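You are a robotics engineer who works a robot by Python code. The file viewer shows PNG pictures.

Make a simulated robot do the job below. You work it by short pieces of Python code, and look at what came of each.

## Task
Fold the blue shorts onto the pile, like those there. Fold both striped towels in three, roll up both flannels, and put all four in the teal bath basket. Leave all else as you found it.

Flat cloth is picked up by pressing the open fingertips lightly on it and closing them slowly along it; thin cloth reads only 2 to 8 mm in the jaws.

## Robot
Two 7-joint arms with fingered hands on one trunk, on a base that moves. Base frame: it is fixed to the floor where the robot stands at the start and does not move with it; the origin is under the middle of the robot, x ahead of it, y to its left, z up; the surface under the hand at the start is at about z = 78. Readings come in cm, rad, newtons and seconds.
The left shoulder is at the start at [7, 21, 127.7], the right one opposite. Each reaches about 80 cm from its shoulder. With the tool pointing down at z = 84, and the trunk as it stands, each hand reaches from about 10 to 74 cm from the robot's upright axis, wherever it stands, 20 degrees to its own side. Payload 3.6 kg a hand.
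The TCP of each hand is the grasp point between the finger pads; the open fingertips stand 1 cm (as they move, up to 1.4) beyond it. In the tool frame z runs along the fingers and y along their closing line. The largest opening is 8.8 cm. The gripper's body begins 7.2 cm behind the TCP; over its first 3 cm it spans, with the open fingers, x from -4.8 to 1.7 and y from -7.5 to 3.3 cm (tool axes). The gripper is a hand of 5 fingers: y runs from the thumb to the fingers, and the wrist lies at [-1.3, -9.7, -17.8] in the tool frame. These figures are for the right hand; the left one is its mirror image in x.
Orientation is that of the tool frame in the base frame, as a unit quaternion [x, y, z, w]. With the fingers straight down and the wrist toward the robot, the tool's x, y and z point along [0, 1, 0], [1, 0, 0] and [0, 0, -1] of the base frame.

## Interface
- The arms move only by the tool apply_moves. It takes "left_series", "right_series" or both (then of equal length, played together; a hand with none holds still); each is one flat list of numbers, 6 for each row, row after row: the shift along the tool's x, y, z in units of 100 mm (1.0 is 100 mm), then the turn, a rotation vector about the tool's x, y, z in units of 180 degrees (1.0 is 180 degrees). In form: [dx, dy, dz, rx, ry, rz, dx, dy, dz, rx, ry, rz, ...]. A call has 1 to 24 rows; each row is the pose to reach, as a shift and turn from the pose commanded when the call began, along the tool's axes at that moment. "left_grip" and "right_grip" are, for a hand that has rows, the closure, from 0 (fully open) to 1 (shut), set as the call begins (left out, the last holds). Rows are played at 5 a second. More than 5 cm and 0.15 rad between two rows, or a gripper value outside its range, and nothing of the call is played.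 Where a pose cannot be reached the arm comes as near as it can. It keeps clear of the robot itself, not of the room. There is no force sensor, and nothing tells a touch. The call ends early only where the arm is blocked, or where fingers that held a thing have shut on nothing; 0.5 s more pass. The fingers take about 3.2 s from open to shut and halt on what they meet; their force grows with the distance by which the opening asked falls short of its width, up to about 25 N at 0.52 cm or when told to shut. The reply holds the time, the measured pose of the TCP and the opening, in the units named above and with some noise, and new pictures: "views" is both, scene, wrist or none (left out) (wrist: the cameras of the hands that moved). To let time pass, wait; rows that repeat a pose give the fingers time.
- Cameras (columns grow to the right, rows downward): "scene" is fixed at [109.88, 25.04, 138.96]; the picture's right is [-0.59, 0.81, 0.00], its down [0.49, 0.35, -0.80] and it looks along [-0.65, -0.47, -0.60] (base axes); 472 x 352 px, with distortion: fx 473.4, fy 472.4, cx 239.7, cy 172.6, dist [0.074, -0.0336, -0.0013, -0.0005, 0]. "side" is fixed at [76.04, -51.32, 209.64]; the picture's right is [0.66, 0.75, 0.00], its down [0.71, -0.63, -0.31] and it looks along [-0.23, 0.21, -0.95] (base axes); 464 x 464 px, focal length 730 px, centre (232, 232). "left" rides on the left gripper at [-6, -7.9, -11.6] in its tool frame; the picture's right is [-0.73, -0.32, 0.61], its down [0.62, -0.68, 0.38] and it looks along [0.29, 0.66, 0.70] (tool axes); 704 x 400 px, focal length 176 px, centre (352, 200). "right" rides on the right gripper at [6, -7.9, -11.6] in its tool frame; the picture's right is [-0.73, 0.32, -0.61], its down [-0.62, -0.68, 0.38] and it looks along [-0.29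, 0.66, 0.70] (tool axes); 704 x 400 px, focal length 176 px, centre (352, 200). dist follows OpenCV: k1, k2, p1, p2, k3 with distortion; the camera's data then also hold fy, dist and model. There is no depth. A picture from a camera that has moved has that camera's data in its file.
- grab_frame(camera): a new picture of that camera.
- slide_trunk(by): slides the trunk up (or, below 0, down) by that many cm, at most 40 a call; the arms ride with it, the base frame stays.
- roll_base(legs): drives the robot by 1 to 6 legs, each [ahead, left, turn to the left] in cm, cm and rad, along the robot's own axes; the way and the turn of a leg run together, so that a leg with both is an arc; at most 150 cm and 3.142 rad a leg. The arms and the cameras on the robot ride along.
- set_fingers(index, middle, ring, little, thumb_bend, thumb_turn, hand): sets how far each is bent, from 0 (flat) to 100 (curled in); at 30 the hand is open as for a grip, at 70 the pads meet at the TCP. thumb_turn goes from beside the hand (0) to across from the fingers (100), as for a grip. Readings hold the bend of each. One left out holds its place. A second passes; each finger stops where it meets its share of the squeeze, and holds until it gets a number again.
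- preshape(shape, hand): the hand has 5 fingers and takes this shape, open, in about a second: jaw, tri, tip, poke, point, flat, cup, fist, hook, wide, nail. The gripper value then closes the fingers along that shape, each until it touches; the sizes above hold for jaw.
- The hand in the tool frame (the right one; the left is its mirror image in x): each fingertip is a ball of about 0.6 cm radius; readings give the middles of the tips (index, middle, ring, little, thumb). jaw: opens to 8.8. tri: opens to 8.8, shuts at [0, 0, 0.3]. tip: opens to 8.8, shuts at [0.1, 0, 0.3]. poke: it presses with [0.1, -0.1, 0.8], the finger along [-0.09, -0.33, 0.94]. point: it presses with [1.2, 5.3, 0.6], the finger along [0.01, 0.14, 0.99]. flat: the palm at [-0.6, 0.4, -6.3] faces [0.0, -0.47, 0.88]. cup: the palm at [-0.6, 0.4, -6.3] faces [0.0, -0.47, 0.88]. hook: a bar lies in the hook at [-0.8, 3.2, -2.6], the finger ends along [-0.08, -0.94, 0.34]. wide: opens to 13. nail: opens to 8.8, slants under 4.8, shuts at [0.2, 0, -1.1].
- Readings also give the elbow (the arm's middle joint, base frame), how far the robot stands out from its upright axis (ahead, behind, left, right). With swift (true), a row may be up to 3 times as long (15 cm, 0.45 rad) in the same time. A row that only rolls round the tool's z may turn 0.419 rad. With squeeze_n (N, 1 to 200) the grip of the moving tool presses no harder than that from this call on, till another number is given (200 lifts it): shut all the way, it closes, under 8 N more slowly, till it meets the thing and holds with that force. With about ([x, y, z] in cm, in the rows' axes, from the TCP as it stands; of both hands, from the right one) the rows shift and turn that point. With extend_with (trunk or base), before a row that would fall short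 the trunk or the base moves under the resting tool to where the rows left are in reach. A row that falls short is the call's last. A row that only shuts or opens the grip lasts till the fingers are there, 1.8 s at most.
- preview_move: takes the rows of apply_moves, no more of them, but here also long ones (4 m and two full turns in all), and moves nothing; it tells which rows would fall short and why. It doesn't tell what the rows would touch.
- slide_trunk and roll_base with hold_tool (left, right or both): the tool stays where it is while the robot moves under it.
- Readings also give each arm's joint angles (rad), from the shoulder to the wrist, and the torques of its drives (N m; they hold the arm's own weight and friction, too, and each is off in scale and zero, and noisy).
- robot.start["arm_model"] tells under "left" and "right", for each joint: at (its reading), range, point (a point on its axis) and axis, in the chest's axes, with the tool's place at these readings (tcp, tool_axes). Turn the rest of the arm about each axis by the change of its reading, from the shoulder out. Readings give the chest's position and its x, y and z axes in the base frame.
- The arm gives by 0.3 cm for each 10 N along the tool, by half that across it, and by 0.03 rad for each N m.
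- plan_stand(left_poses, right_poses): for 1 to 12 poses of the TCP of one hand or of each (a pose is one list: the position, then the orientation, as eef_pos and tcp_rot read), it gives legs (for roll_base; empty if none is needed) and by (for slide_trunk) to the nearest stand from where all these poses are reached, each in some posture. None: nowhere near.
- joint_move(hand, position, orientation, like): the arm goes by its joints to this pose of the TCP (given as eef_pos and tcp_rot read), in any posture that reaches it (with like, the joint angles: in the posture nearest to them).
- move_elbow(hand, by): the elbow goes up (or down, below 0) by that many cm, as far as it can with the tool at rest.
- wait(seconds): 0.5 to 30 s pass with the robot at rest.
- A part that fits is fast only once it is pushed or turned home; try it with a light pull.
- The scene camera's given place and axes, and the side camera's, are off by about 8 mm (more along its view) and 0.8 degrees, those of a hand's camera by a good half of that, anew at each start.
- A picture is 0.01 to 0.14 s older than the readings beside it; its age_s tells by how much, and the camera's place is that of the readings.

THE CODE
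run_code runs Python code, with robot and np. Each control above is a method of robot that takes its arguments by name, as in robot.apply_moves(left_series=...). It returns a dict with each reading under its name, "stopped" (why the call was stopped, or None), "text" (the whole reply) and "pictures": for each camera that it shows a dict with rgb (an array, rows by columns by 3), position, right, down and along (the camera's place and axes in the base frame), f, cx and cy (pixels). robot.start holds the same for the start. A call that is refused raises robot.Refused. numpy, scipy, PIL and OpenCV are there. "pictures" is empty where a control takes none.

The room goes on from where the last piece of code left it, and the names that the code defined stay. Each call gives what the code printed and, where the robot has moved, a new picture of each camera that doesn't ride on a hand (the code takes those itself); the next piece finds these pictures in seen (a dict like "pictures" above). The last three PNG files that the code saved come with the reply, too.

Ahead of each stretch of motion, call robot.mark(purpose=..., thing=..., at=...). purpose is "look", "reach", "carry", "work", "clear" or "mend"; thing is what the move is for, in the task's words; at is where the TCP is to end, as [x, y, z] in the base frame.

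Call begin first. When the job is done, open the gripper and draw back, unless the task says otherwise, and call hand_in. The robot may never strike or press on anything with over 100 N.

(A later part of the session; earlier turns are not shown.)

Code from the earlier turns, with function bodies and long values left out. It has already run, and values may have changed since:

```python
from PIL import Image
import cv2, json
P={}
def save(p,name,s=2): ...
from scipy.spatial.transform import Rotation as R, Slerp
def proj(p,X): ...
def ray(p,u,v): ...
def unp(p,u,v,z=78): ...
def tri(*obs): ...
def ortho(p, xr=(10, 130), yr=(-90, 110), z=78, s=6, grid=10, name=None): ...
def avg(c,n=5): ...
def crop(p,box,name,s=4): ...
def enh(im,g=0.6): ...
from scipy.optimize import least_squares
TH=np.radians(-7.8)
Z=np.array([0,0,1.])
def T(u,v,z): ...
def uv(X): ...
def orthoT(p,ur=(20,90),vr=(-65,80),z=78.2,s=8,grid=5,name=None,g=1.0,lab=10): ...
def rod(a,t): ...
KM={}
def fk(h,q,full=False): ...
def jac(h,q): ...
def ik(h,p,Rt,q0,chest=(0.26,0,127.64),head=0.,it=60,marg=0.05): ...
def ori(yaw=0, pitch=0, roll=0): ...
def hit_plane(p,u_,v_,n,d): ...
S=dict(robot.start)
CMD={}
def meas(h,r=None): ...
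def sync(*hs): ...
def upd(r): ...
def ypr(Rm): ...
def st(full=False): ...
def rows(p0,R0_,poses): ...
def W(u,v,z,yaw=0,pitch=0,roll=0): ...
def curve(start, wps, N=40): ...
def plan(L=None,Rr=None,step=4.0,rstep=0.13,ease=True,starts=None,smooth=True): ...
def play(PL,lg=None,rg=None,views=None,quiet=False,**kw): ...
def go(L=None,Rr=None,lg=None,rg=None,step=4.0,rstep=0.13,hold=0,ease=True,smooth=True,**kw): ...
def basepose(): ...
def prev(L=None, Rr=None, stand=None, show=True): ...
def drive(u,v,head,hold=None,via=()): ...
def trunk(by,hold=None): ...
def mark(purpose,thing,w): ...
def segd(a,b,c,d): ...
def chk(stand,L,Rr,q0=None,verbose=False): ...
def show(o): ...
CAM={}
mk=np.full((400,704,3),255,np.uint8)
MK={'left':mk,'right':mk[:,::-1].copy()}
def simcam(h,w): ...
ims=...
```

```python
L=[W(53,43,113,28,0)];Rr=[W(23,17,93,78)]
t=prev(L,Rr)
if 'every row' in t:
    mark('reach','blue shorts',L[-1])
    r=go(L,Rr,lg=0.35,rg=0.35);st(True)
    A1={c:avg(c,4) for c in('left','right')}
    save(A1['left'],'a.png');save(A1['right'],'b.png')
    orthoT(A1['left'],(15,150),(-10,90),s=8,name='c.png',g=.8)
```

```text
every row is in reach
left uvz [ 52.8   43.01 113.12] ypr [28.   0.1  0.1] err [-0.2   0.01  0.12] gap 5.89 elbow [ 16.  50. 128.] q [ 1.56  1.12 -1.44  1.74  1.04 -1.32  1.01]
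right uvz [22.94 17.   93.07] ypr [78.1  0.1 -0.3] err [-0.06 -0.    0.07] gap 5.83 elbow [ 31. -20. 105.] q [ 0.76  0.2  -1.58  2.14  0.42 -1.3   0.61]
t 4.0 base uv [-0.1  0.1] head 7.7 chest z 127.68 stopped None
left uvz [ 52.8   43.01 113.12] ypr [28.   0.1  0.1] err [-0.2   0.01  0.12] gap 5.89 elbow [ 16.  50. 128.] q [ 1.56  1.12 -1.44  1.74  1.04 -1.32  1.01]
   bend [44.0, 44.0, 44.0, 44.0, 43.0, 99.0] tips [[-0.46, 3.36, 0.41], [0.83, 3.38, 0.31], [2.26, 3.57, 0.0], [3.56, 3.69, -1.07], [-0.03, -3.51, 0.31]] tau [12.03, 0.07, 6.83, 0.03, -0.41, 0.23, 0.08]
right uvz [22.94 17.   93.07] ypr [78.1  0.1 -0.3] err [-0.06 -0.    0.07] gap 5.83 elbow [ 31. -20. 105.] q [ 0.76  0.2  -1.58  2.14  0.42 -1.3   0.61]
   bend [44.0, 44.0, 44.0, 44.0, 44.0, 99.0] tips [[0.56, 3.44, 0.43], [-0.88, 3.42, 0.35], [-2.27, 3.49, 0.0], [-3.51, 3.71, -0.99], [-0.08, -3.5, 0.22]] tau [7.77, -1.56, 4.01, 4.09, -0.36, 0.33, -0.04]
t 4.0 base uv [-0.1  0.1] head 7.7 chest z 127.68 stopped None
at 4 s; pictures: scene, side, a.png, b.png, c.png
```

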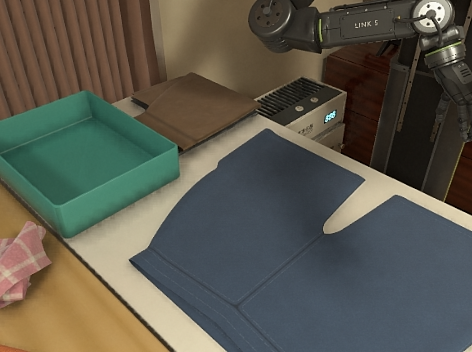

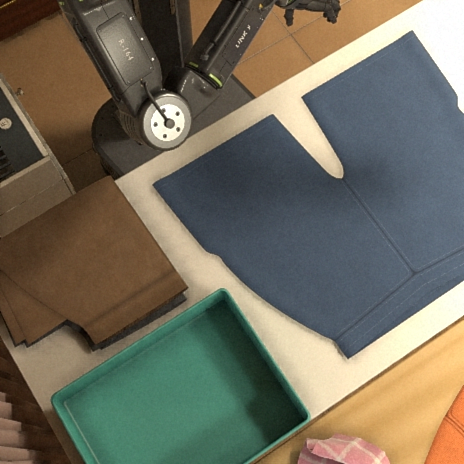

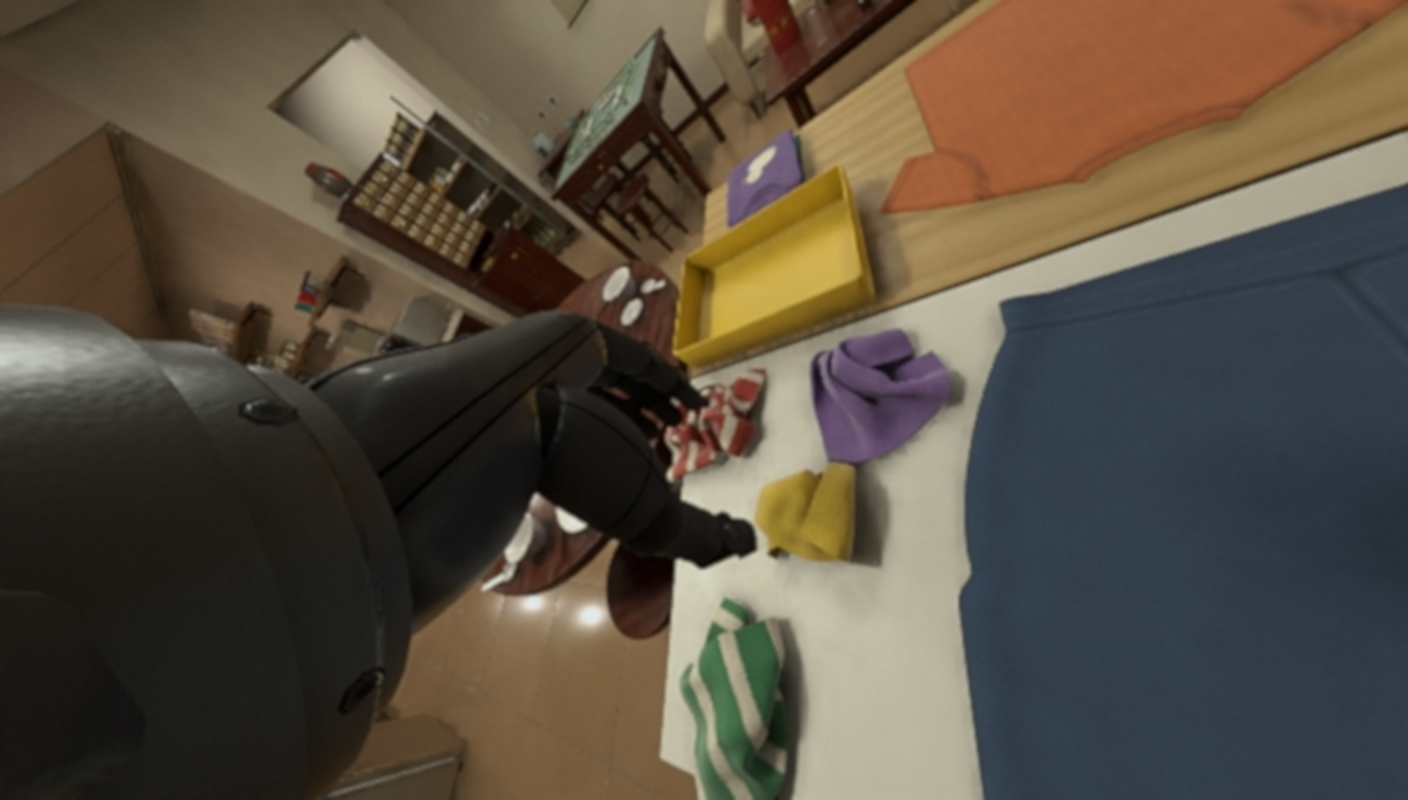

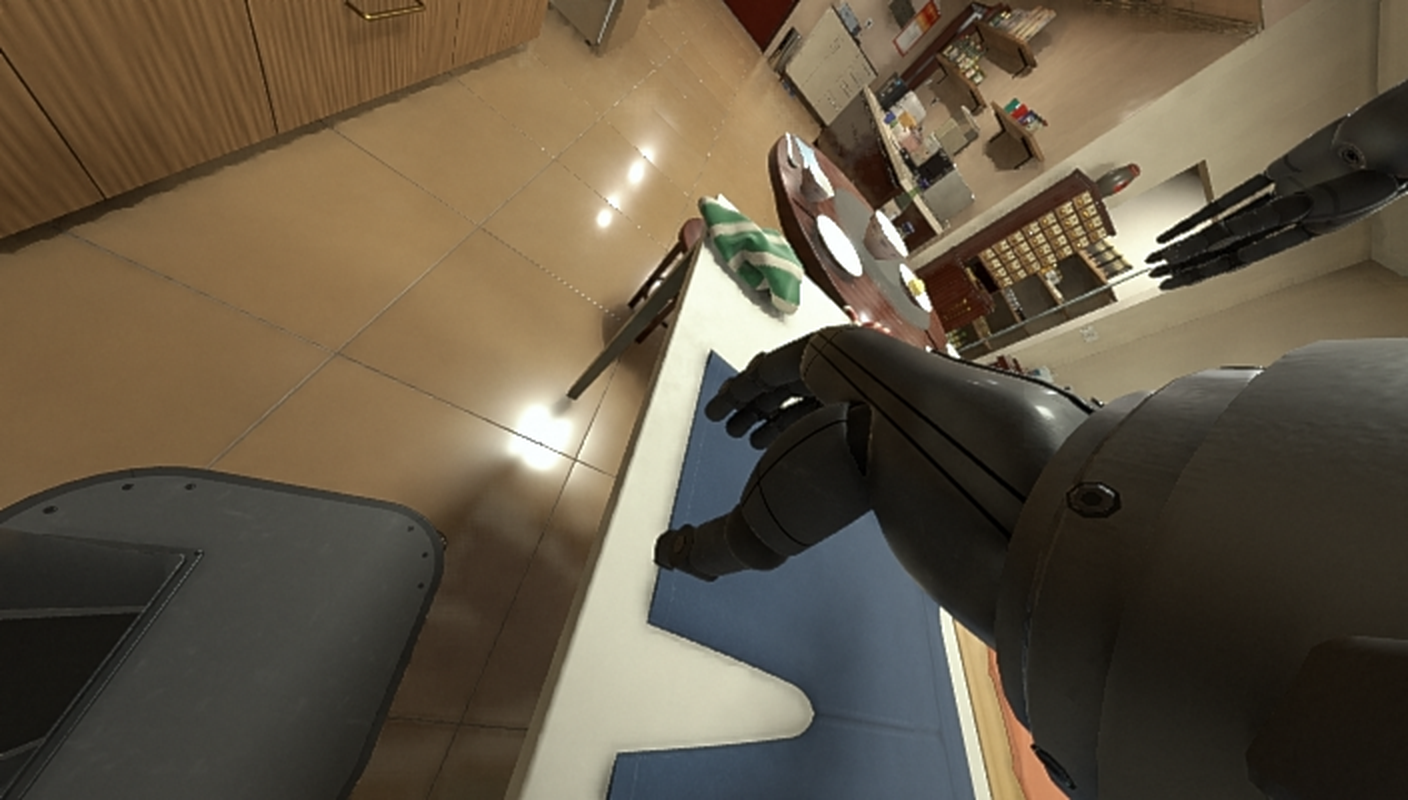

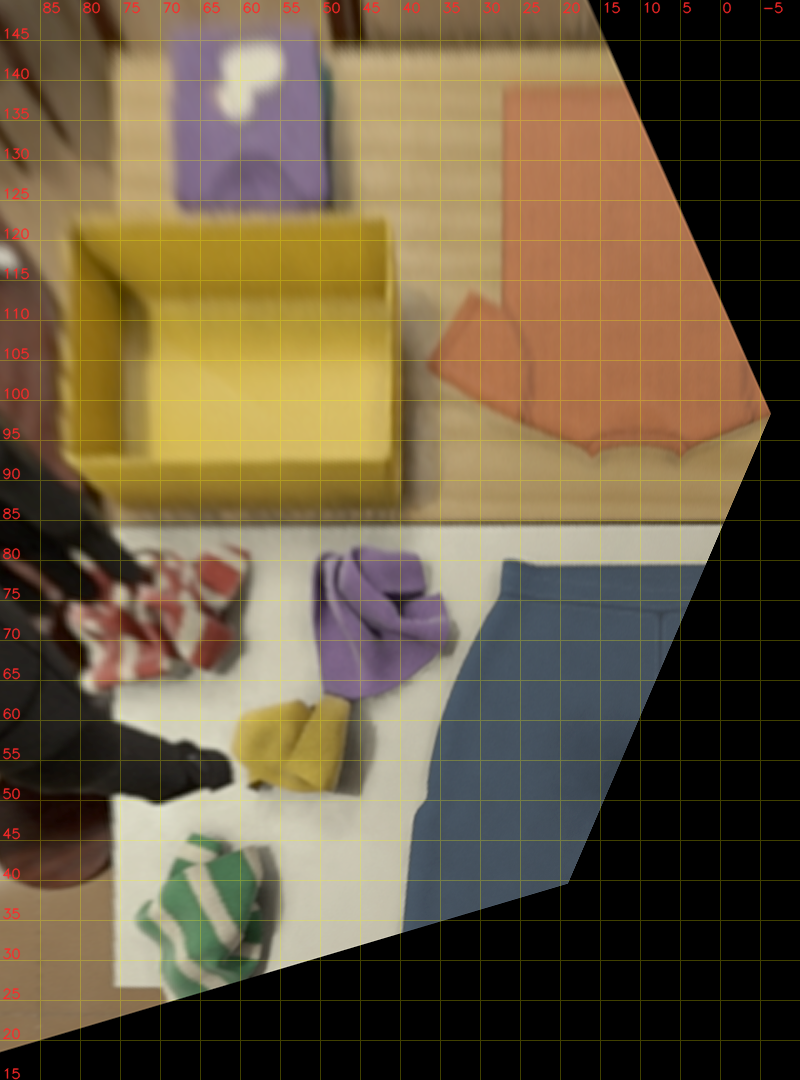

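```python
c=A1['right']
for nm,px in [('cab',(3,250)),('cab',(275,135)),('cab',(540,40)),('leg',(570,398)),('stool',(632,305)),('fridge',(595,48))]:
    print(nm,uv(unp(c,px[0]/2,px[1]/2,0)).round(0))
for px in [(160,467),(380,503),(430,525),(443,560),(355,790),(0,512)]:
    print('base',unp(c,px[0]/2,px[1]/2,31).round(0))
B0={k:avg(k,6) for k in('side','scene')}
orthoT(B0['side'],(15,90),(-70,50),s=10,name='a.png')
orthoT(B0['scene'],(15,90),(-70,50),s=10,name='b.png',g=.7)
orthoT(A1['right'],(15,90),(-20,80),s=10,name='c.png');
```

```text
cab [-64.  46.   0.]
cab [-65. 100.   0.]
cab [-60. 246.   0.]
leg [29. 70.  0.]
stool [ 35. 122.   0.]
fridge [-45. 288.   0.]
base [-12.  20.  31.]
base [10. 20. 31.]
base [17. 18. 31.]
base [21. 13. 31.]
base [ 21. -12.  31.]
base [-18.  13.  31.]
at 4 s; pictures: a.png, b.png, c.png
```

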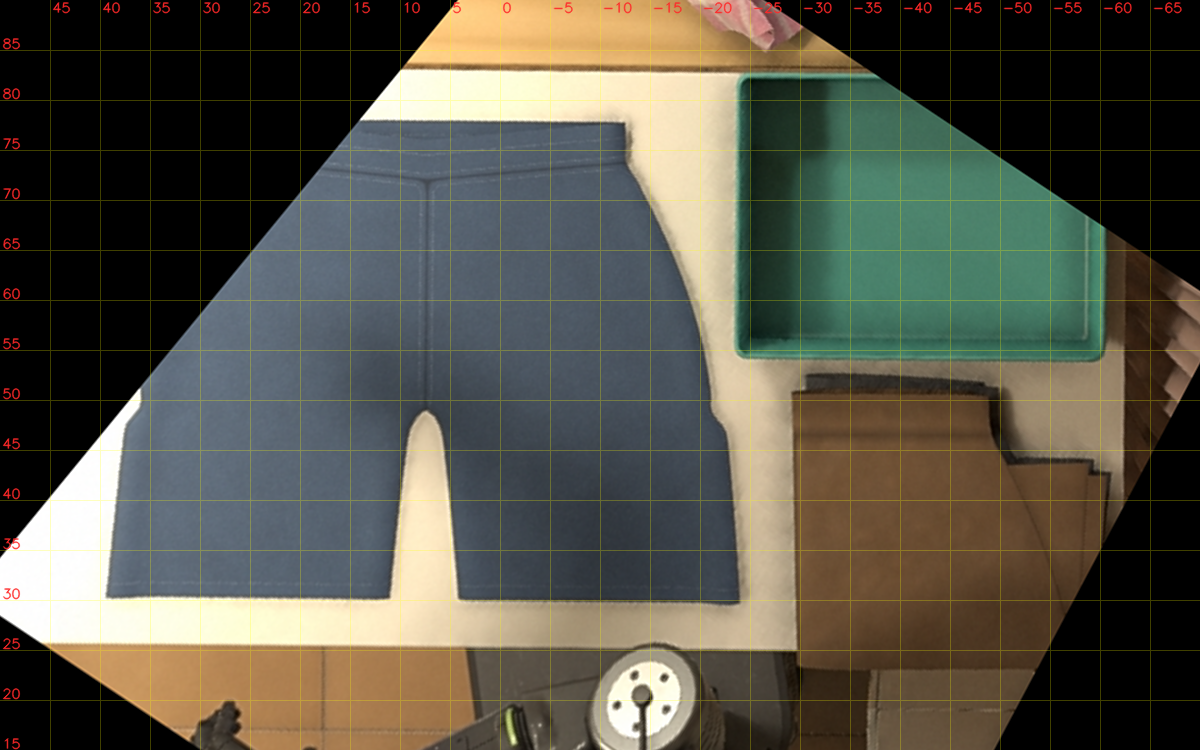

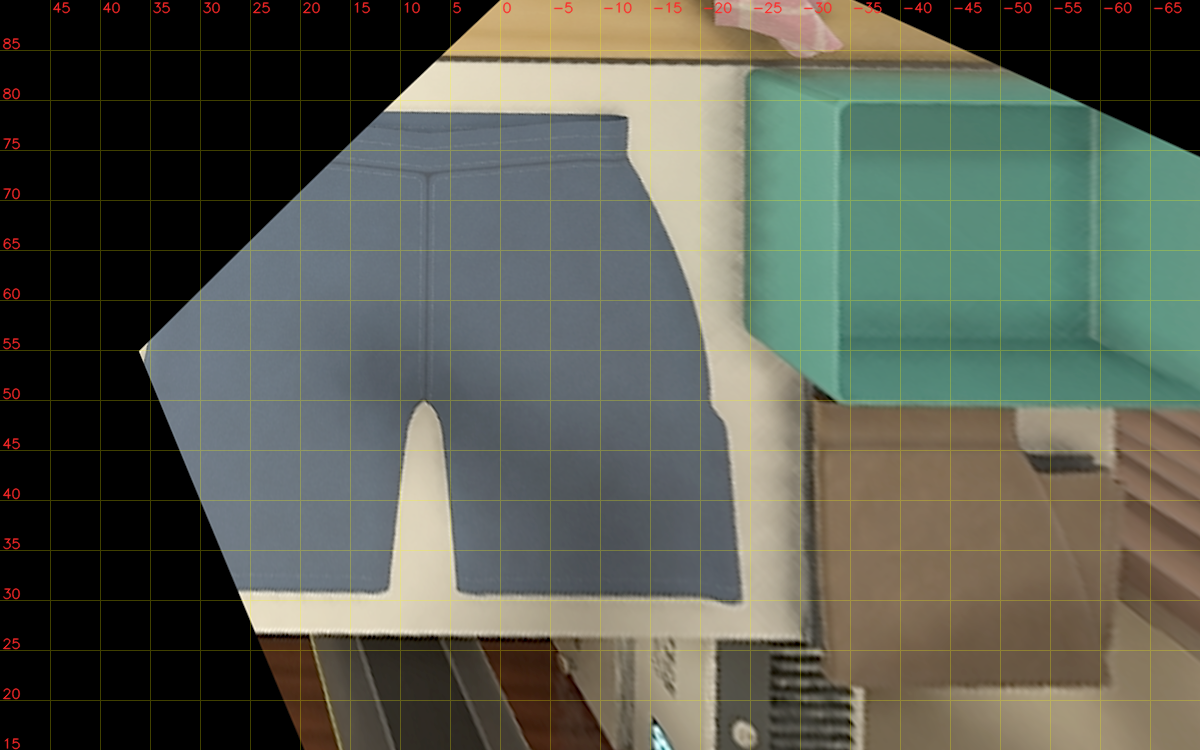

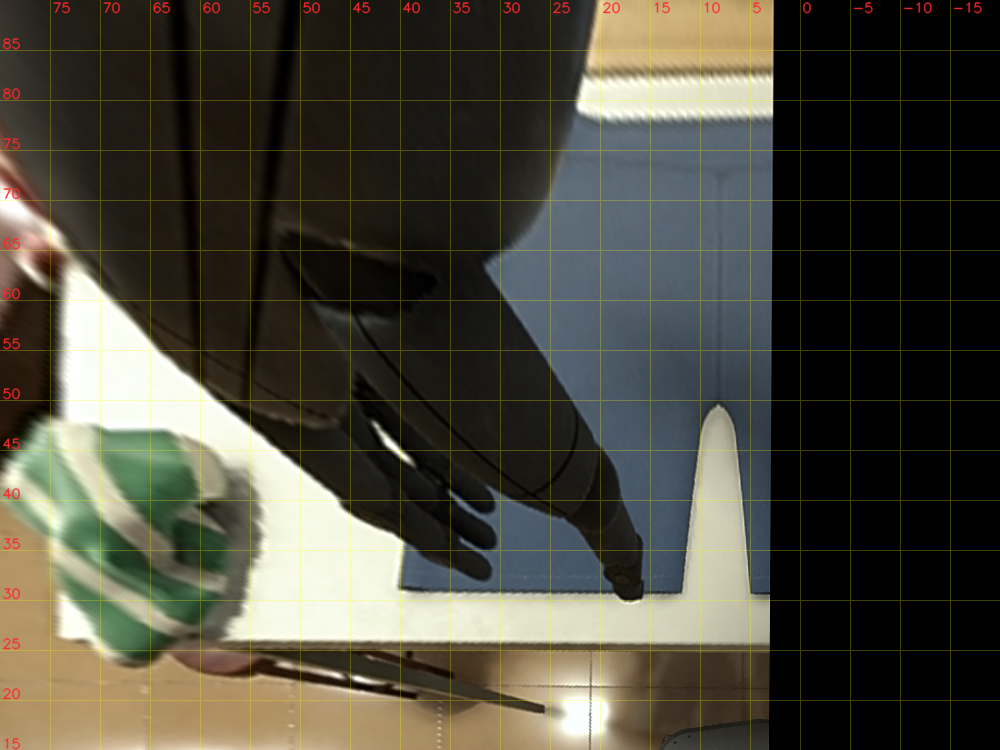

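```python
def blueness(im):
    f=im.astype(np.float32);return (f[...,2]-f[...,0])/(f.sum(-1)+30)
def patch(p,u0,v0,r,s=10,z=78.2):
    return orthoT(p,(u0-r,u0+r),(v0-r,v0+r),z=z,s=s,grid=0)
def bmask(im):
    f=im.astype(np.float32).mean(-1);lo,hi=np.percentile(f,[8,92]);return np.clip((f-lo)/(hi-lo+1e-3),0,1).astype(np.float32)
feats={'crotch':(48.5,7.4),'hemLi':(30.2,11.0),'hemRi':(30.1,4.2),'hemLo':(30.4,39.3),'hemRo':(29.9,-23.8),'notchR':(48,-21.7),'notchL':(48.5,36.8),'junc':(72,7.3),'waistR':(74,-12.6)}
views={'side':B0['side'],'scene':B0['scene'],'l0':P['left'],'r0':P['right'],'l1':A1['left'],'r1':A1['right']}
vis={'side':list(feats),'scene':['crotch','hemLi','hemRi','notchR','junc','hemRo'],'l0':['crotch','hemLi','hemLo','junc'],'r0':['crotch','junc','notchR'],'l1':['notchL','junc'],'r1':['crotch','hemLi','hemRi','hemLo']}
OBS=[]
for vn,p in views.items():
    for fn in vis[vn]:
        u0,v0=feats[fn];r=1.6 if fn=='notchL' else 2.5
        t=bmask(patch(B0['side'],u0,v0,r));im=bmask(patch(p,u0,v0,r+2.5))
        res=cv2.matchTemplate(im,t,cv2.TM_CCOEFF_NORMED);_,sc,_,loc=cv2.minMaxLoc(res)
        du=-(loc[1]-25)/10;dv=-(loc[0]-25)/10
        if vn!='side':print(vn,fn,round(sc,2),du,dv)
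        if sc>0.6 and fn!='waistR':OBS.append((vn,fn,proj(p,T(u0+du,v0+dv,78.2))))
camof={'side':'side','scene':'scene','l0':'left','l1':'left','r0':'right','r1':'right'}
def corr(p,d):
    M=np.array([p['right'],p['down'],p['along']]).T;q=dict(p)
    q['position']=p['position']+M@d[:3];M2=M@R.from_rotvec(d[3:]).as_matrix()
    q['right'],q['down'],q['along']=M2.T;return q
cn=['side','scene','left','right'];fl=[f for f in feats if f!='waistR']
def res(x):
    D={c:x[6*i:6*i+6] for i,c in enumerate(cn)};z=x[24];F={f:T(x[25+2*i],x[26+2*i],z) for i,f in enumerate(fl)};o=[]
    for vn,fn,px in OBS:
        q=corr(views[vn],D[camof[vn]]);o+=list((unp(q,*px,z)-F[fn])[:2]/0.15)
    for c in cn:
        k=1 if c in('side','scene') else .55
        o+=list(D[c][:3]/(k*np.array([.5,.5,.8])))+list(D[c][3:]/(k*np.radians(.5)))
    o.append((z-78.2)/.5);return np.array(o)
x0=np.r_[np.zeros(24),78.2,np.array([feats[f] for f in fl]).ravel()]
sol=least_squares(res,x0,loss='soft_l1');x=sol.x;cov=np.linalg.inv(sol.jac.T@sol.jac)
print('z',x[24],np.sqrt(cov[24,24]),'rms',np.sqrt(np.mean(sol.fun[:2*len(OBS)]**2))*.15)
DC={c:x[6*i:6*i+6] for i,c in enumerate(cn)}
for c in cn:print(c,DC[c][:3].round(2),np.degrees(DC[c][3:]).round(2))
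for i,f in enumerate(fl):print(f,x[25+2*i:27+2*i].round(2))
```

```text
scene crotch 0.98 0.8 0.1
scene hemLi 0.99 0.6 0.2
scene hemRi 0.99 0.6 0.1
scene notchR 0.99 0.7 0.1
scene junc 0.86 0.7 -0.1
scene hemRo 0.96 0.2 -0.1
l0 crotch 0.99 1.1 0.6
l0 hemLi 0.91 0.6 0.6
l0 hemLo 0.98 0.7 1.0
l0 junc 0.64 2.0 0.6
r0 crotch 0.94 0.1 0.5
r0 junc 0.83 0.1 0.3
r0 notchR 0.91 -1.8 -0.1
l1 notchL 0.4 0.9 0.8
l1 junc 0.59 1.6 0.5
r1 crotch 0.98 0.5 0.8
r1 hemLi 0.98 0.5 0.8
r1 hemRi 0.89 0.5 1.3
r1 hemLo 0.98 0.6 0.8
z 78.34762118699823 0.28203883919566497 rms 0.25278173888815225
side [ 0.15 -0.21 -0.27] [0.12 0.16 0.52]
scene [ 0.56 -0.16 -0.07] [-0.04  0.25  0.18]
left [ 0.17  0.32 -0.04] [-0.06  0.16  0.67]
right [-0.19 -0.3  -0.16] [-0.04  0.12  0.13]
crotch [48.67  8.22]
hemLi [30.31 11.93]
hemRi [30.18  5.21]
hemLo [30.78 40.27]
hemRo [ 29.56 -22.99]
notchR [ 47.83 -21.02]
notchL [48.9  37.64]
junc [72.19  7.87]
at 4 s; pictures: none, as the robot has not moved
```

```python
def cam(c,n=4): return corr(avg(c,n),DC[c])
mark('reach','blue shorts',W(71.7,35.5,105))
drive(4,28,-25)
trunk(-7)
C={c:cam(c) for c in cn}
orthoT(C['left'],(55,90),(10,55),s=24,name='a.png',g=.7,z=78.4)
orthoT(C['right'],(20,55),(15,60),s=24,name='b.png',z=78.4)
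save(C['left'],'c.png')
```

```text
left uvz [ 71.85  34.48 113.19] ypr [-5.5  0.1  0.2] err [0. 0. 0.] gap 5.89 elbow [ 45.  61. 128.] q [ 1.56  1.12 -1.44  1.74  1.04 -1.32  1.01]
right uvz [32.6  29.34 93.1 ] ypr [44.6  0.2 -0.2] err [0. 0. 0.] gap 5.83 elbow [ 19.  -6. 105.] q [ 0.76  0.2  -1.58  2.14  0.42 -1.3   0.61]
t 6.3 base uv [ 4.2 27.9] head -25.8 chest z 127.68 stopped None
left uvz [ 72.04  34.68 106.11] ypr [-5.4  0.1  0.2] err [0. 0. 0.] gap 5.89 elbow [ 45.  61. 121.] q [ 1.56  1.12 -1.44  1.74  1.04 -1.32  1.01]
right uvz [32.75 29.47 86.07] ypr [44.6  0.  -0.3] err [0. 0. 0.] gap 5.83 elbow [19. -6. 98.] q [ 0.76  0.2  -1.58  2.14  0.42 -1.3   0.61]
t 7.6 base uv [ 4.2 27.9] head -25.8 chest z 120.61 stopped None
at 8 s; pictures: scene, side, a.png, b.png, c.png
```

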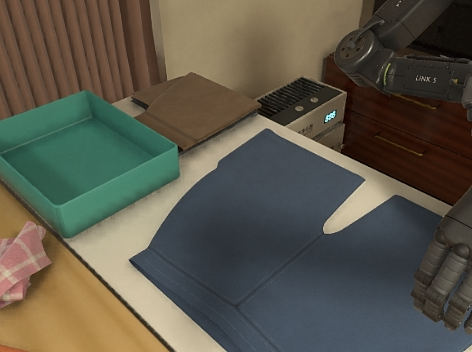

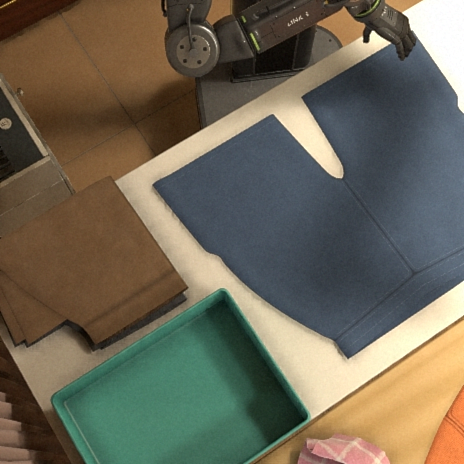

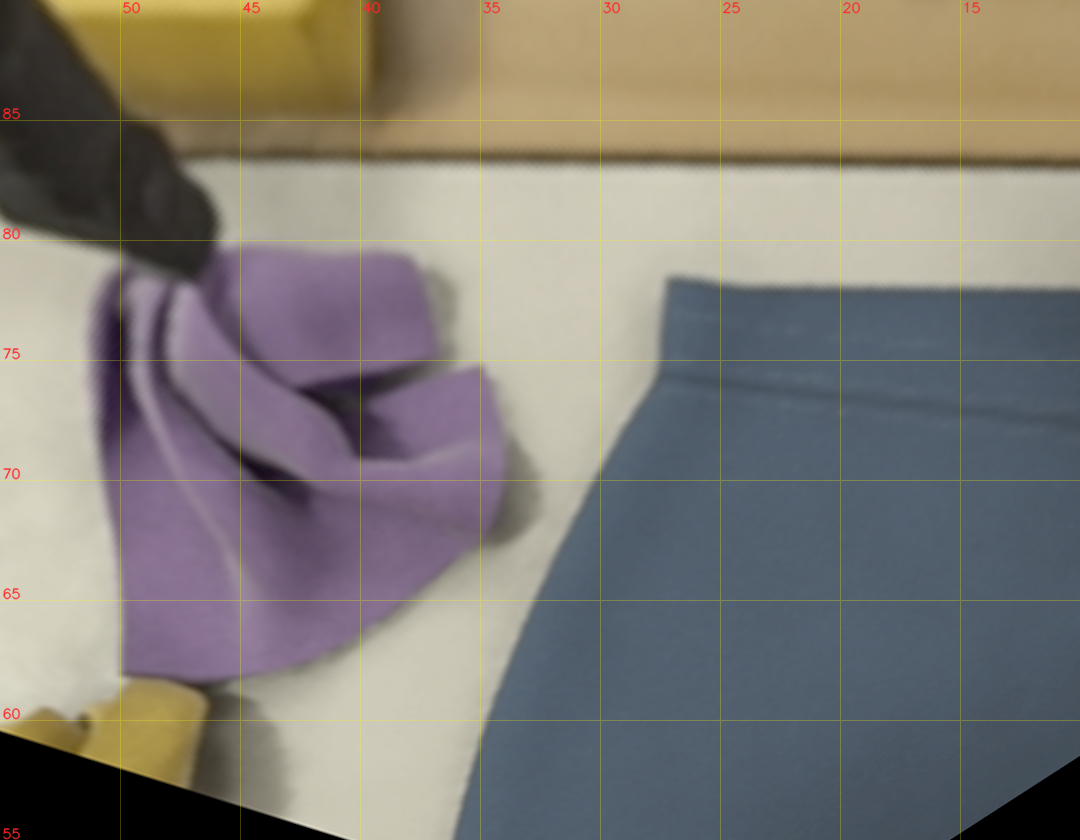

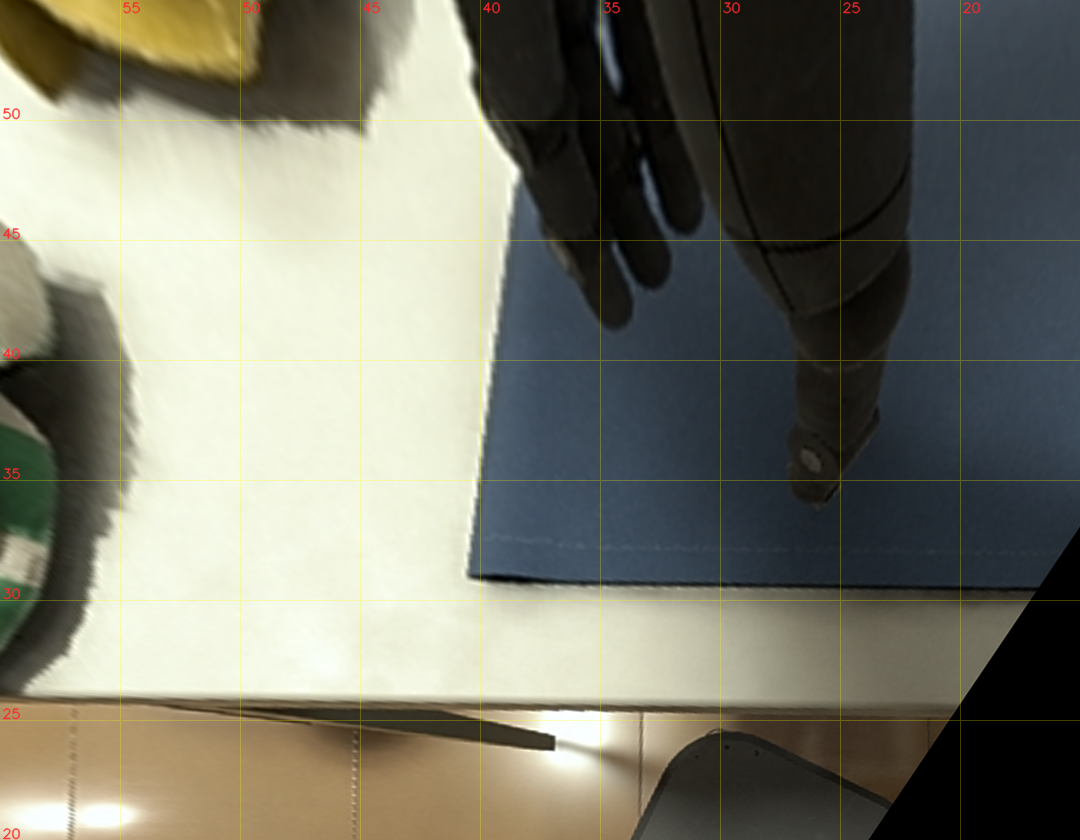

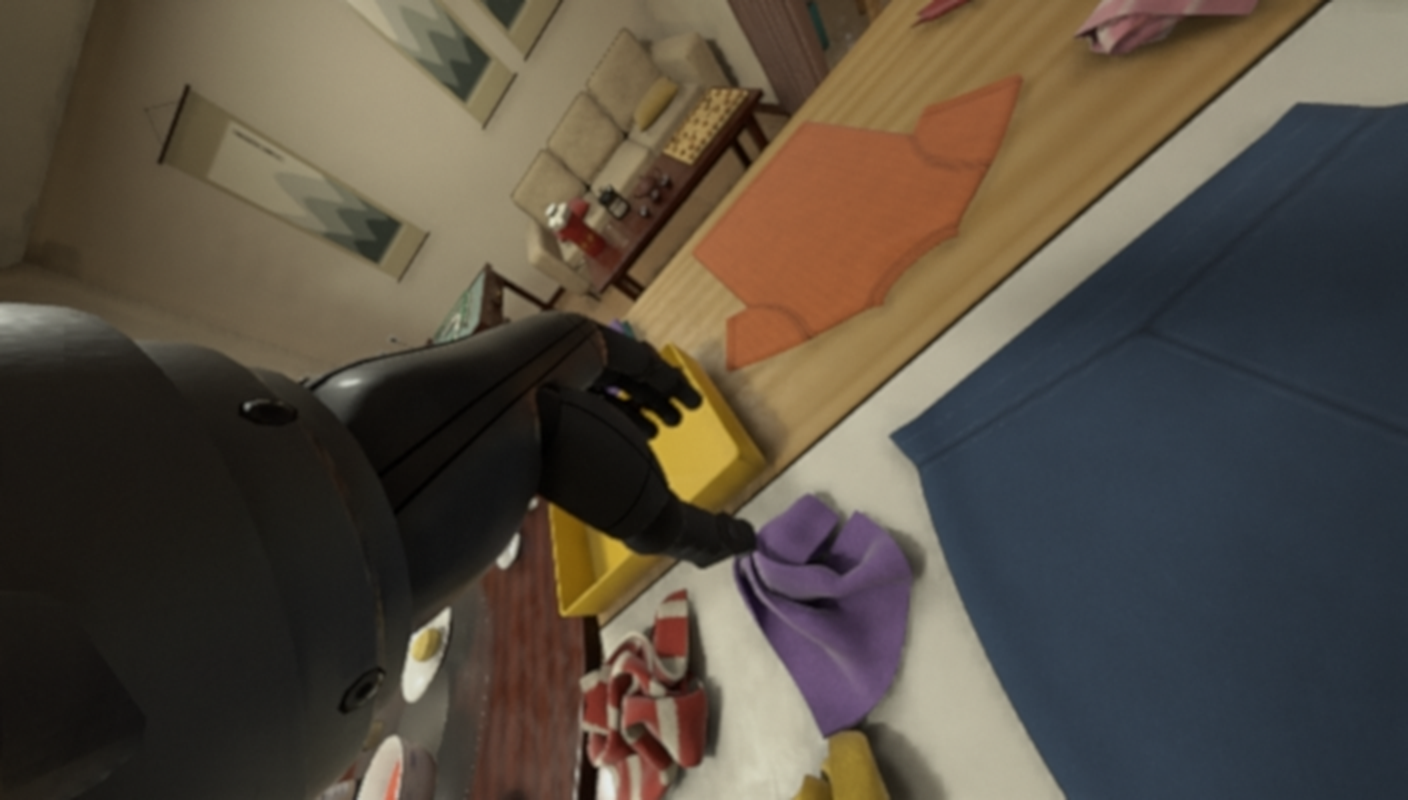

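```python
cur=(4.2,27.9,-25.8,120.6)
L=[W(74.8,26.5,84,-62),W(74.8,26.5,79,-62),W(74.8,23,88,-60),W(74.8,18,92,-60)];Rr=[W(34,38.5,83,75),W(34,38.5,79,75),W(34,29,93,70),W(34,19,101,70)]
show(chk(cur,L,Rr));prev(L,Rr)
for stand in [(6,4,-25.8,120.6),(7,2,-25.8,116),(7,0,-25.8,120.6),(6,2,-30,116)]:
    print(stand)
    L=[W(74.8,-4,92,-60),W(74.8,-8,86,-60),W(74.8,-10.5,80.5,-60)];Rr=[W(34,-4,101,70),W(34,-14,92,70,10),W(34,-21,80.5,75,25)]
    show(chk(stand,L,Rr));prev(L,Rr,stand)
```

```text
{'left': (0.0, 56.0, 6.0, 0.74), 'right': (0.0, 44.0, 2.0, 0.32), 'd': 24}
    {'left': (0.0, 58.0, 4.0, 0.72), 'right': (0.0, 46.0, 2.0, 0.32), 'd': 24}
    {'left': (0.0, 55.0, 6.0, 0.67), 'right': (0.0, 35.0, 6.0, 0.32), 'd': 27}
    {'left': (0.0, 55.0, 6.0, 0.59), 'right': (0.0, 31.0, 4.0, 0.26), 'd': 31}
every row is in reach
(6, 4, -25.8, 120.6)
    {'left': (0.0, 53.0, 6.0, 0.64), 'right': (0.0, 29.0, 4.0, 0.2), 'd': 31}
    {'left': (0.0, 56.0, 6.0, 0.71), 'right': (0.0, 32.0, 4.0, 0.29), 'd': 40}
    {'left': (0.0, 59.0, 4.0, 0.59), 'right': (0.0, 44.0, 6.0, 0.56), 'd': 42}
every row is in reach
(7, 2, -25.8, 116)
    {'left': (0.0, 51.0, 6.0, 0.55), 'right': (0.0, 29.0, 4.0, 0.18), 'd': 28}
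    {'left': (0.0, 53.0, 6.0, 0.65), 'right': (0.0, 29.0, 4.0, 0.18), 'd': 40}
    {'left': (0.0, 55.0, 6.0, 0.72), 'right': (0.0, 40.0, 4.0, 0.62), 'd': 42}
every row is in reach
(7, 0, -25.8, 120.6)
    {'left': (0.0, 51.0, 6.0, 0.65), 'right': (0.0, 29.0, 4.0, 0.19), 'd': 29}
    {'left': (0.0, 54.0, 6.0, 0.73), 'right': (0.0, 30.0, 4.0, 0.23), 'd': 40}
    {'left': (0.0, 56.0, 6.0, 0.79), 'right': (0.0, 42.0, 5.0, 0.63), 'd': 42}
every row is in reach
(6, 2, -30, 116)
    {'left': (0.0, 51.0, 6.0, 0.57), 'right': (0.0, 31.0, 6.0, 0.25), 'd': 27}
    {'left': (0.0, 53.0, 6.0, 0.66), 'right': (0.0, 31.0, 4.0, 0.28), 'd': 39}
    {'left': (0.0, 55.0, 6.0, 0.73), 'right': (0.0, 42.0, 6.0, 0.55), 'd': 42}
every row is in reach
at 8 s; pictures: scene, side
```

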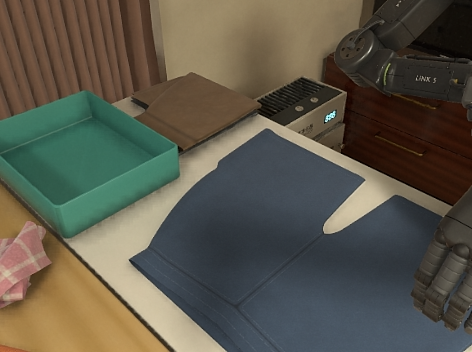

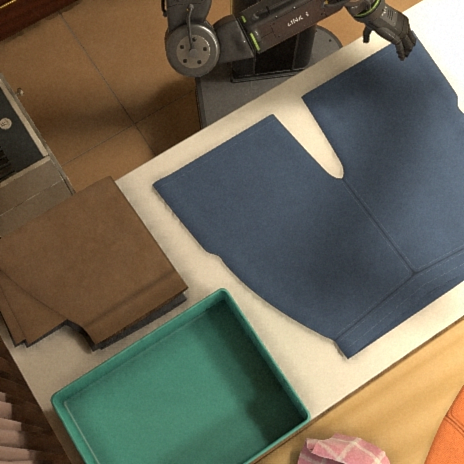

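```python
mark('reach','blue shorts',W(74.4,26.6,79.2))
go([W(74.2,27.5,86,-58),W(74.4,26.6,80.0,-62)],[W(33.6,37.5,83,72),W(33.8,38.8,80.0,75)],lg=0.45,rg=0.45)
st(True)
def step_down(dz,hs=('left','right')):
    PL={h:[(CMD[h][0]-dz*Z,CMD[h][1])] for h in hs}
    play(PL,quiet=True)
    for h in hs: print(h,'cmd z',round(CMD[h][0][2],2),'err',uv(meas(h)[0]-CMD[h][0]).round(2),'gap',S[h+'_finger_gap'],'tips z',[t[2] for t in S[h+'_fingertips']],'tau',S[h+'_joint torques'])
step_down(0.6)
C={c:cam(c) for c in ('left','right')}
crop(C['left'],(270,130,500,330),'a.png',4);crop(C['right'],(204,130,434,330),'b.png',4)
```

```text
left uvz [74.4  26.51 80.07] ypr [-62.   -0.1  -0.1] err [ 0.   -0.09  0.07] gap 4.85 elbow [ 47.  50. 109.] q [ 1.06  0.69 -1.39  0.9   1.77 -0.66 -0.69]
right uvz [33.74 38.82 80.  ] ypr [75.1  0.2 -0.1] err [-0.06  0.02  0.  ] gap 4.82 elbow [21.  2. 98.] q [ 0.72 -0.06 -1.62  1.66  0.75 -1.   -0.06]
t 10.9 base uv [ 4.2 27.9] head -25.8 chest z 120.73 stopped None
left uvz [74.4  26.51 80.07] ypr [-62.   -0.1  -0.1] err [ 0.   -0.09  0.07] gap 4.85 elbow [ 47.  50. 109.] q [ 1.06  0.69 -1.39  0.9   1.77 -0.66 -0.69]
   bend [48.0, 48.0, 48.0, 48.0, 48.0, 100.0] tips [[-0.47, 3.0, 0.35], [0.95, 2.98, 0.24], [2.31, 3.03, 0.04], [3.63, 3.4, -1.04], [0.0, -3.07, 0.22]] tau [14.97, 2.52, 4.91, 0.64, 0.11, 0.23, 0.14]
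right uvz [33.74 38.82 80.  ] ypr [75.1  0.2 -0.1] err [-0.06  0.02  0.  ] gap 4.82 elbow [21.  2. 98.] q [ 0.72 -0.06 -1.62  1.66  0.75 -1.   -0.06]
   bend [48.0, 48.0, 48.0, 48.0, 49.0, 100.0] tips [[0.46, 3.01, 0.28], [-0.91, 3.0, 0.39], [-2.32, 3.12, -0.02], [-3.54, 3.21, -1.06], [-0.04, -3.1, 0.24]] tau [7.9, -4.63, 4.33, 4.61, -0.02, 0.44, -0.08]
t 10.9 base uv [ 4.2 27.9] head -25.8 chest z 120.73 stopped None
left cmd z 79.4 err [ 0.04 -0.08  0.1 ] gap 4.85 tips z [0.35, 0.24, 0.04, -1.04, 0.22] tau [14.13, 2.24, 5.19, 0.67, 0.16, 0.38, 0.09]
right cmd z 79.4 err [-0.03  0.01 -0.02] gap 4.82 tips z [0.28, 0.39, -0.02, -1.06, 0.24] tau [8.08, -4.36, 4.08, 4.68, 0.07, 0.48, -0.07]
at 12 s; pictures: scene, side, a.png, b.png
```

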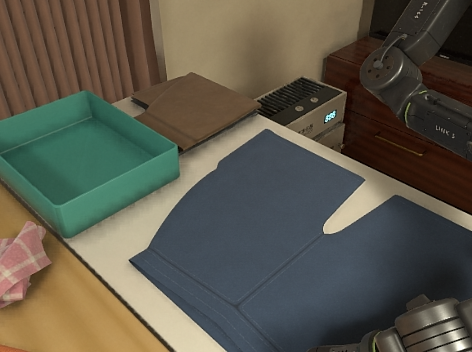

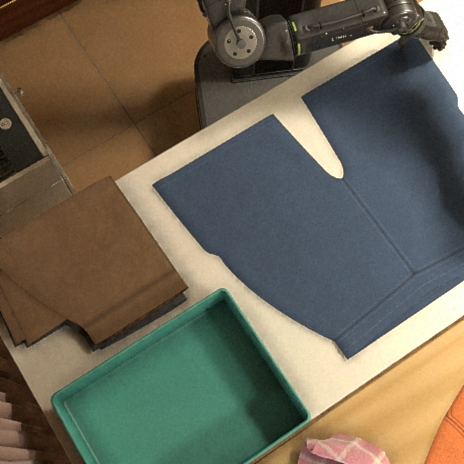

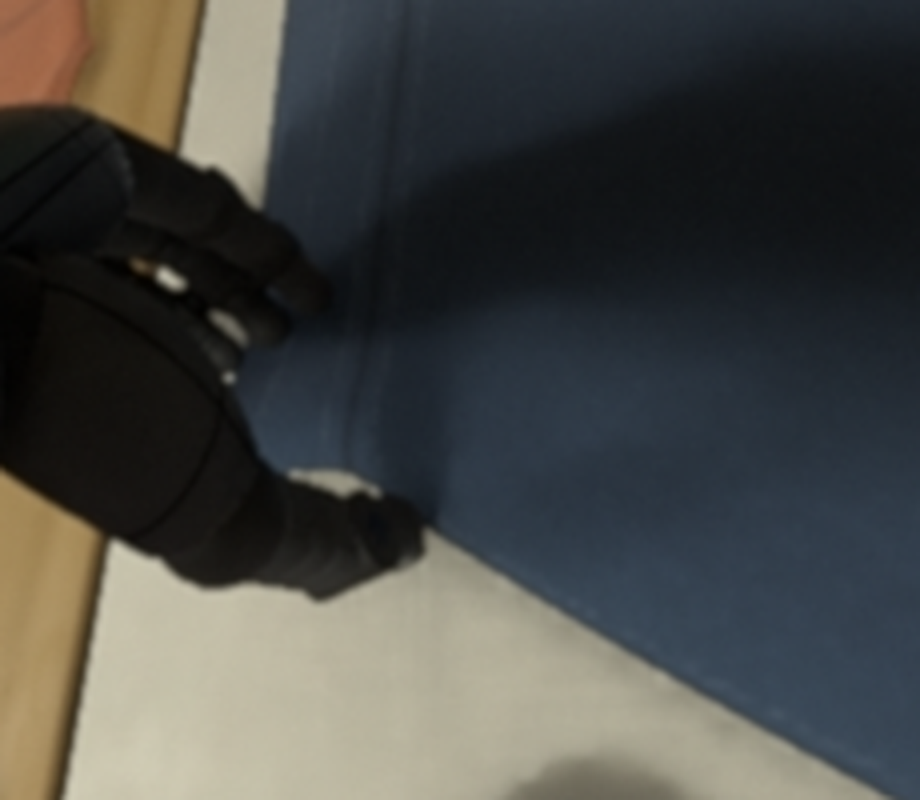

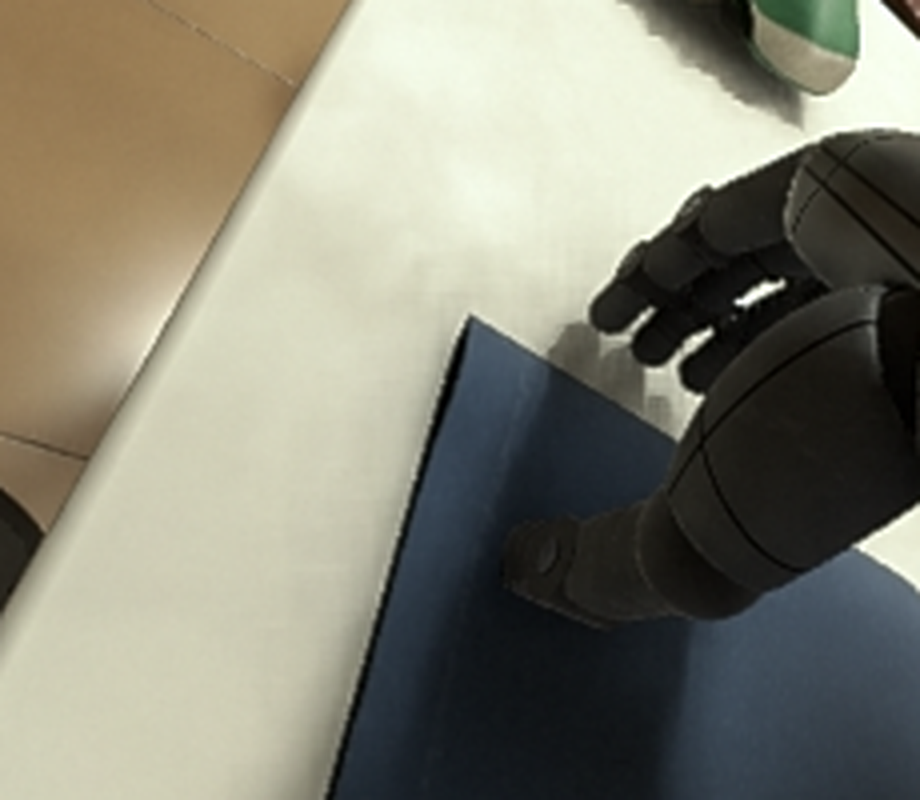

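```python
step_down(0.5)
C={c:cam(c) for c in ('left','right')}
crop(C['left'],(270,130,500,330),'a.png',4);crop(C['right'],(204,130,434,330),'b.png',4)
```

```text
left cmd z 78.9 err [ 0.04 -0.08  0.28] gap 4.85 tips z [0.35, 0.24, 0.04, -1.04, 0.22] tau [11.94, 2.44, 3.86, 0.09, -0.09, -0.05, 0.07]
right cmd z 78.9 err [-0.09  0.09  0.19] gap 4.85 tips z [0.28, 0.39, -0.02, -1.06, 0.24] tau [7.66, -4.02, 3.32, 3.41, 0.05, 0.01, -0.09]
at 12 s; pictures: scene, side, a.png, b.png
```

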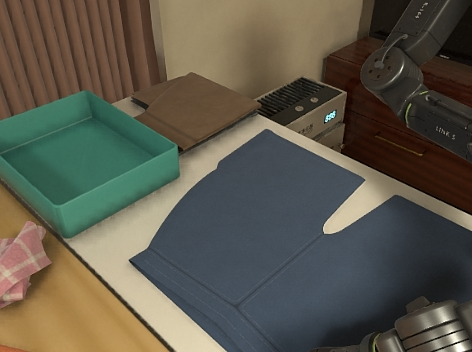

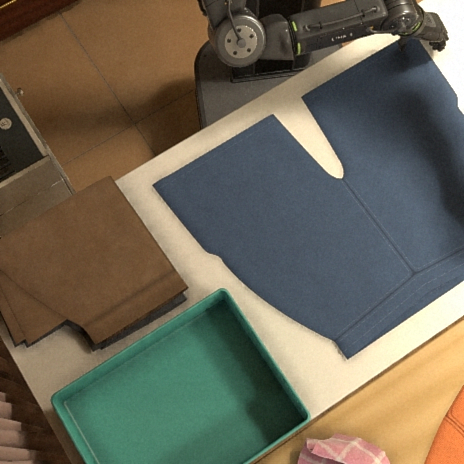

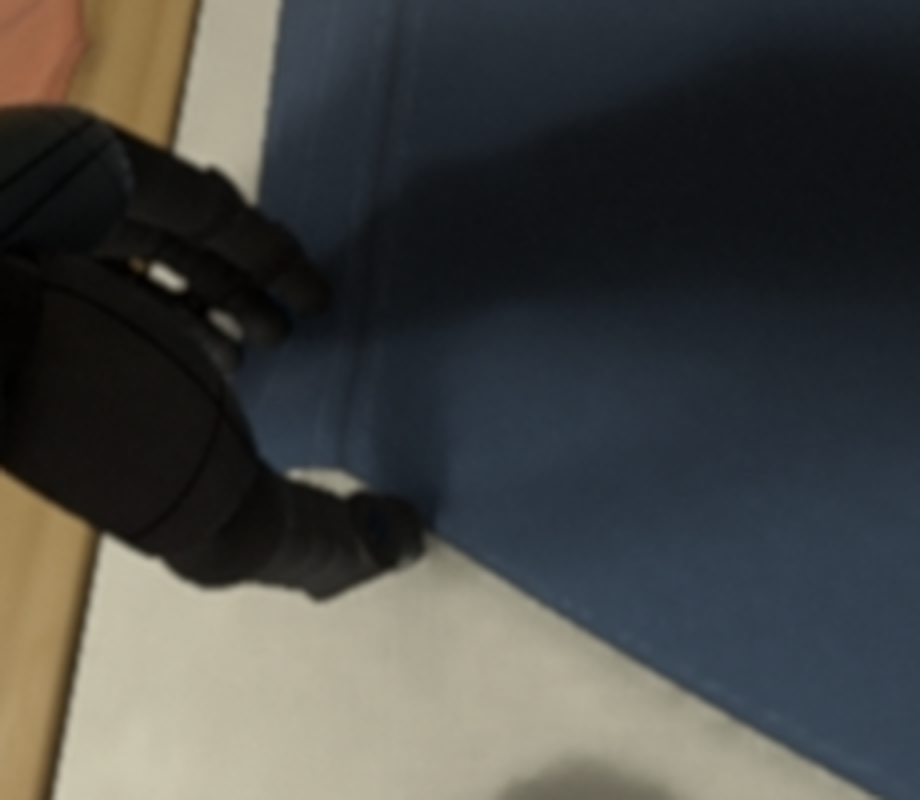

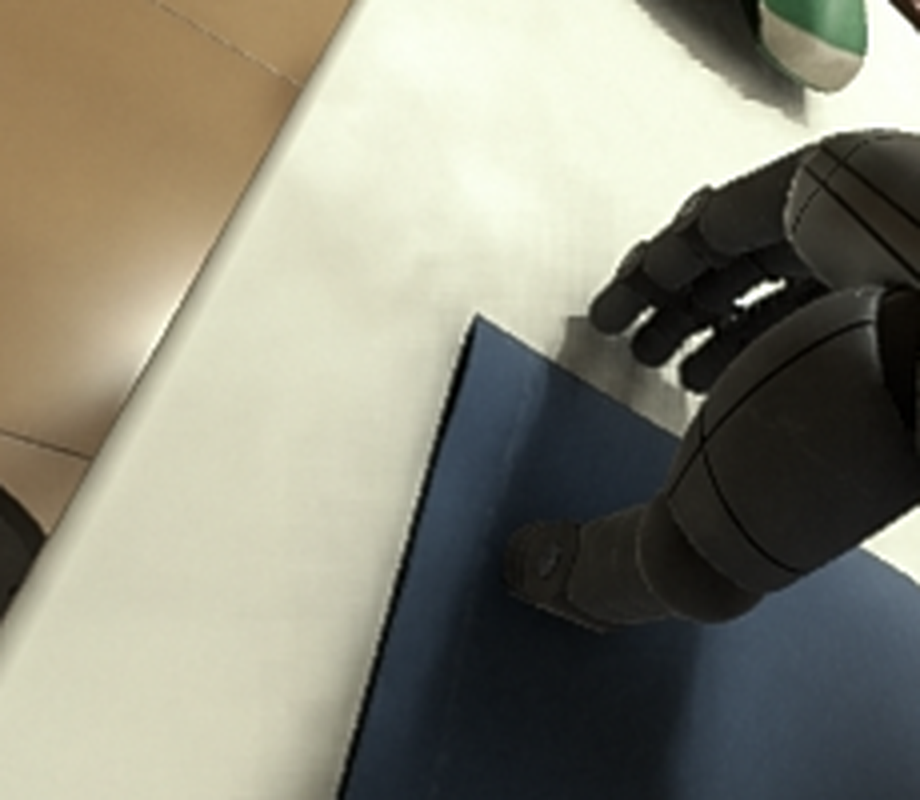

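```python
def pinch(sh,n=9,dz=0.0,hold=3,**kw):
    # sh: {hand: shift along tool y in cm while the fingers close}
    PL={}
    for h,d in sh.items():
        p,Rm=CMD[h];y=Rm[:,1].copy();y[2]=0;y/=np.linalg.norm(y)
        PL[h]=[(p+y*d*min(1,(i+1)/n)-Z*dz*min(1,(i+1)/2),Rm) for i in range(n+hold)]
    return play(PL,lg=1 if 'left' in sh else None,rg=1 if 'right' in sh else None,**kw)
pinch({'left':2.0,'right':-2.0},n=8,dz=0.05)
st(True)
def hands(g=.7,hs=('left','right')):
    global C
    C={c:cam(c) for c in hs}
    for c,nm,bx in(('left','a.png',(270,130,500,330)),('right','b.png',(204,130,434,330))):
        if c in hs:
            q=dict(C[c]);q['rgb']=enh(q['rgb'],g);crop(q,bx,nm,4)
hands()
```

```text
left uvz [75.29 24.74 79.2 ] ypr [-62.1  -0.1   0. ] err [-0.05 -0.1   0.35] gap 0.0 elbow [ 48.  46. 108.] q [ 1.06  0.58 -1.34  0.72  1.8  -0.68 -0.79]
right uvz [33.21 36.95 79.17] ypr [75.2  0.3 -0.3] err [-0.07  0.08  0.32] gap 0.0 elbow [21.  0. 98.] q [ 0.71 -0.   -1.63  1.7   0.75 -0.98 -0.07]
t 15.2 base uv [ 4.2 27.9] head -25.8 chest z 120.74 stopped None
left uvz [75.29 24.74 79.2 ] ypr [-62.1  -0.1   0. ] err [-0.05 -0.1   0.35] gap 0.0 elbow [ 48.  46. 108.] q [ 1.06  0.58 -1.34  0.72  1.8  -0.68 -0.79]
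   bend [71.0, 71.0, 72.0, 72.0, 67.0, 100.0] tips [[-0.49, -0.01, 0.22], [0.9, 0.11, 0.36], [2.31, -0.15, -0.04], [3.6, 0.19, -1.06], [0.04, -1.22, 0.32]] tau [12.38, 2.24, 2.77, 0.35, -0.35, 0.2, 0.08]
right uvz [33.21 36.95 79.17] ypr [75.2  0.3 -0.3] err [-0.07  0.08  0.32] gap 0.0 elbow [21.  0. 98.] q [ 0.71 -0.   -1.63  1.7   0.75 -0.98 -0.07]
   bend [70.0, 71.0, 72.0, 72.0, 68.0, 100.0] tips [[0.61, 0.12, 0.37], [-0.85, 0.3, 0.4], [-2.24, -0.03, 0.0], [-3.59, -0.02, -0.93], [-0.2, -0.98, 0.23]] tau [6.0, -1.4, 2.02, 3.11, 0.17, -0.31, -0.06]
t 15.2 base uv [ 4.2 27.9] head -25.8 chest z 120.74 stopped None
at 15 s; pictures: scene, side, a.png, b.png
```

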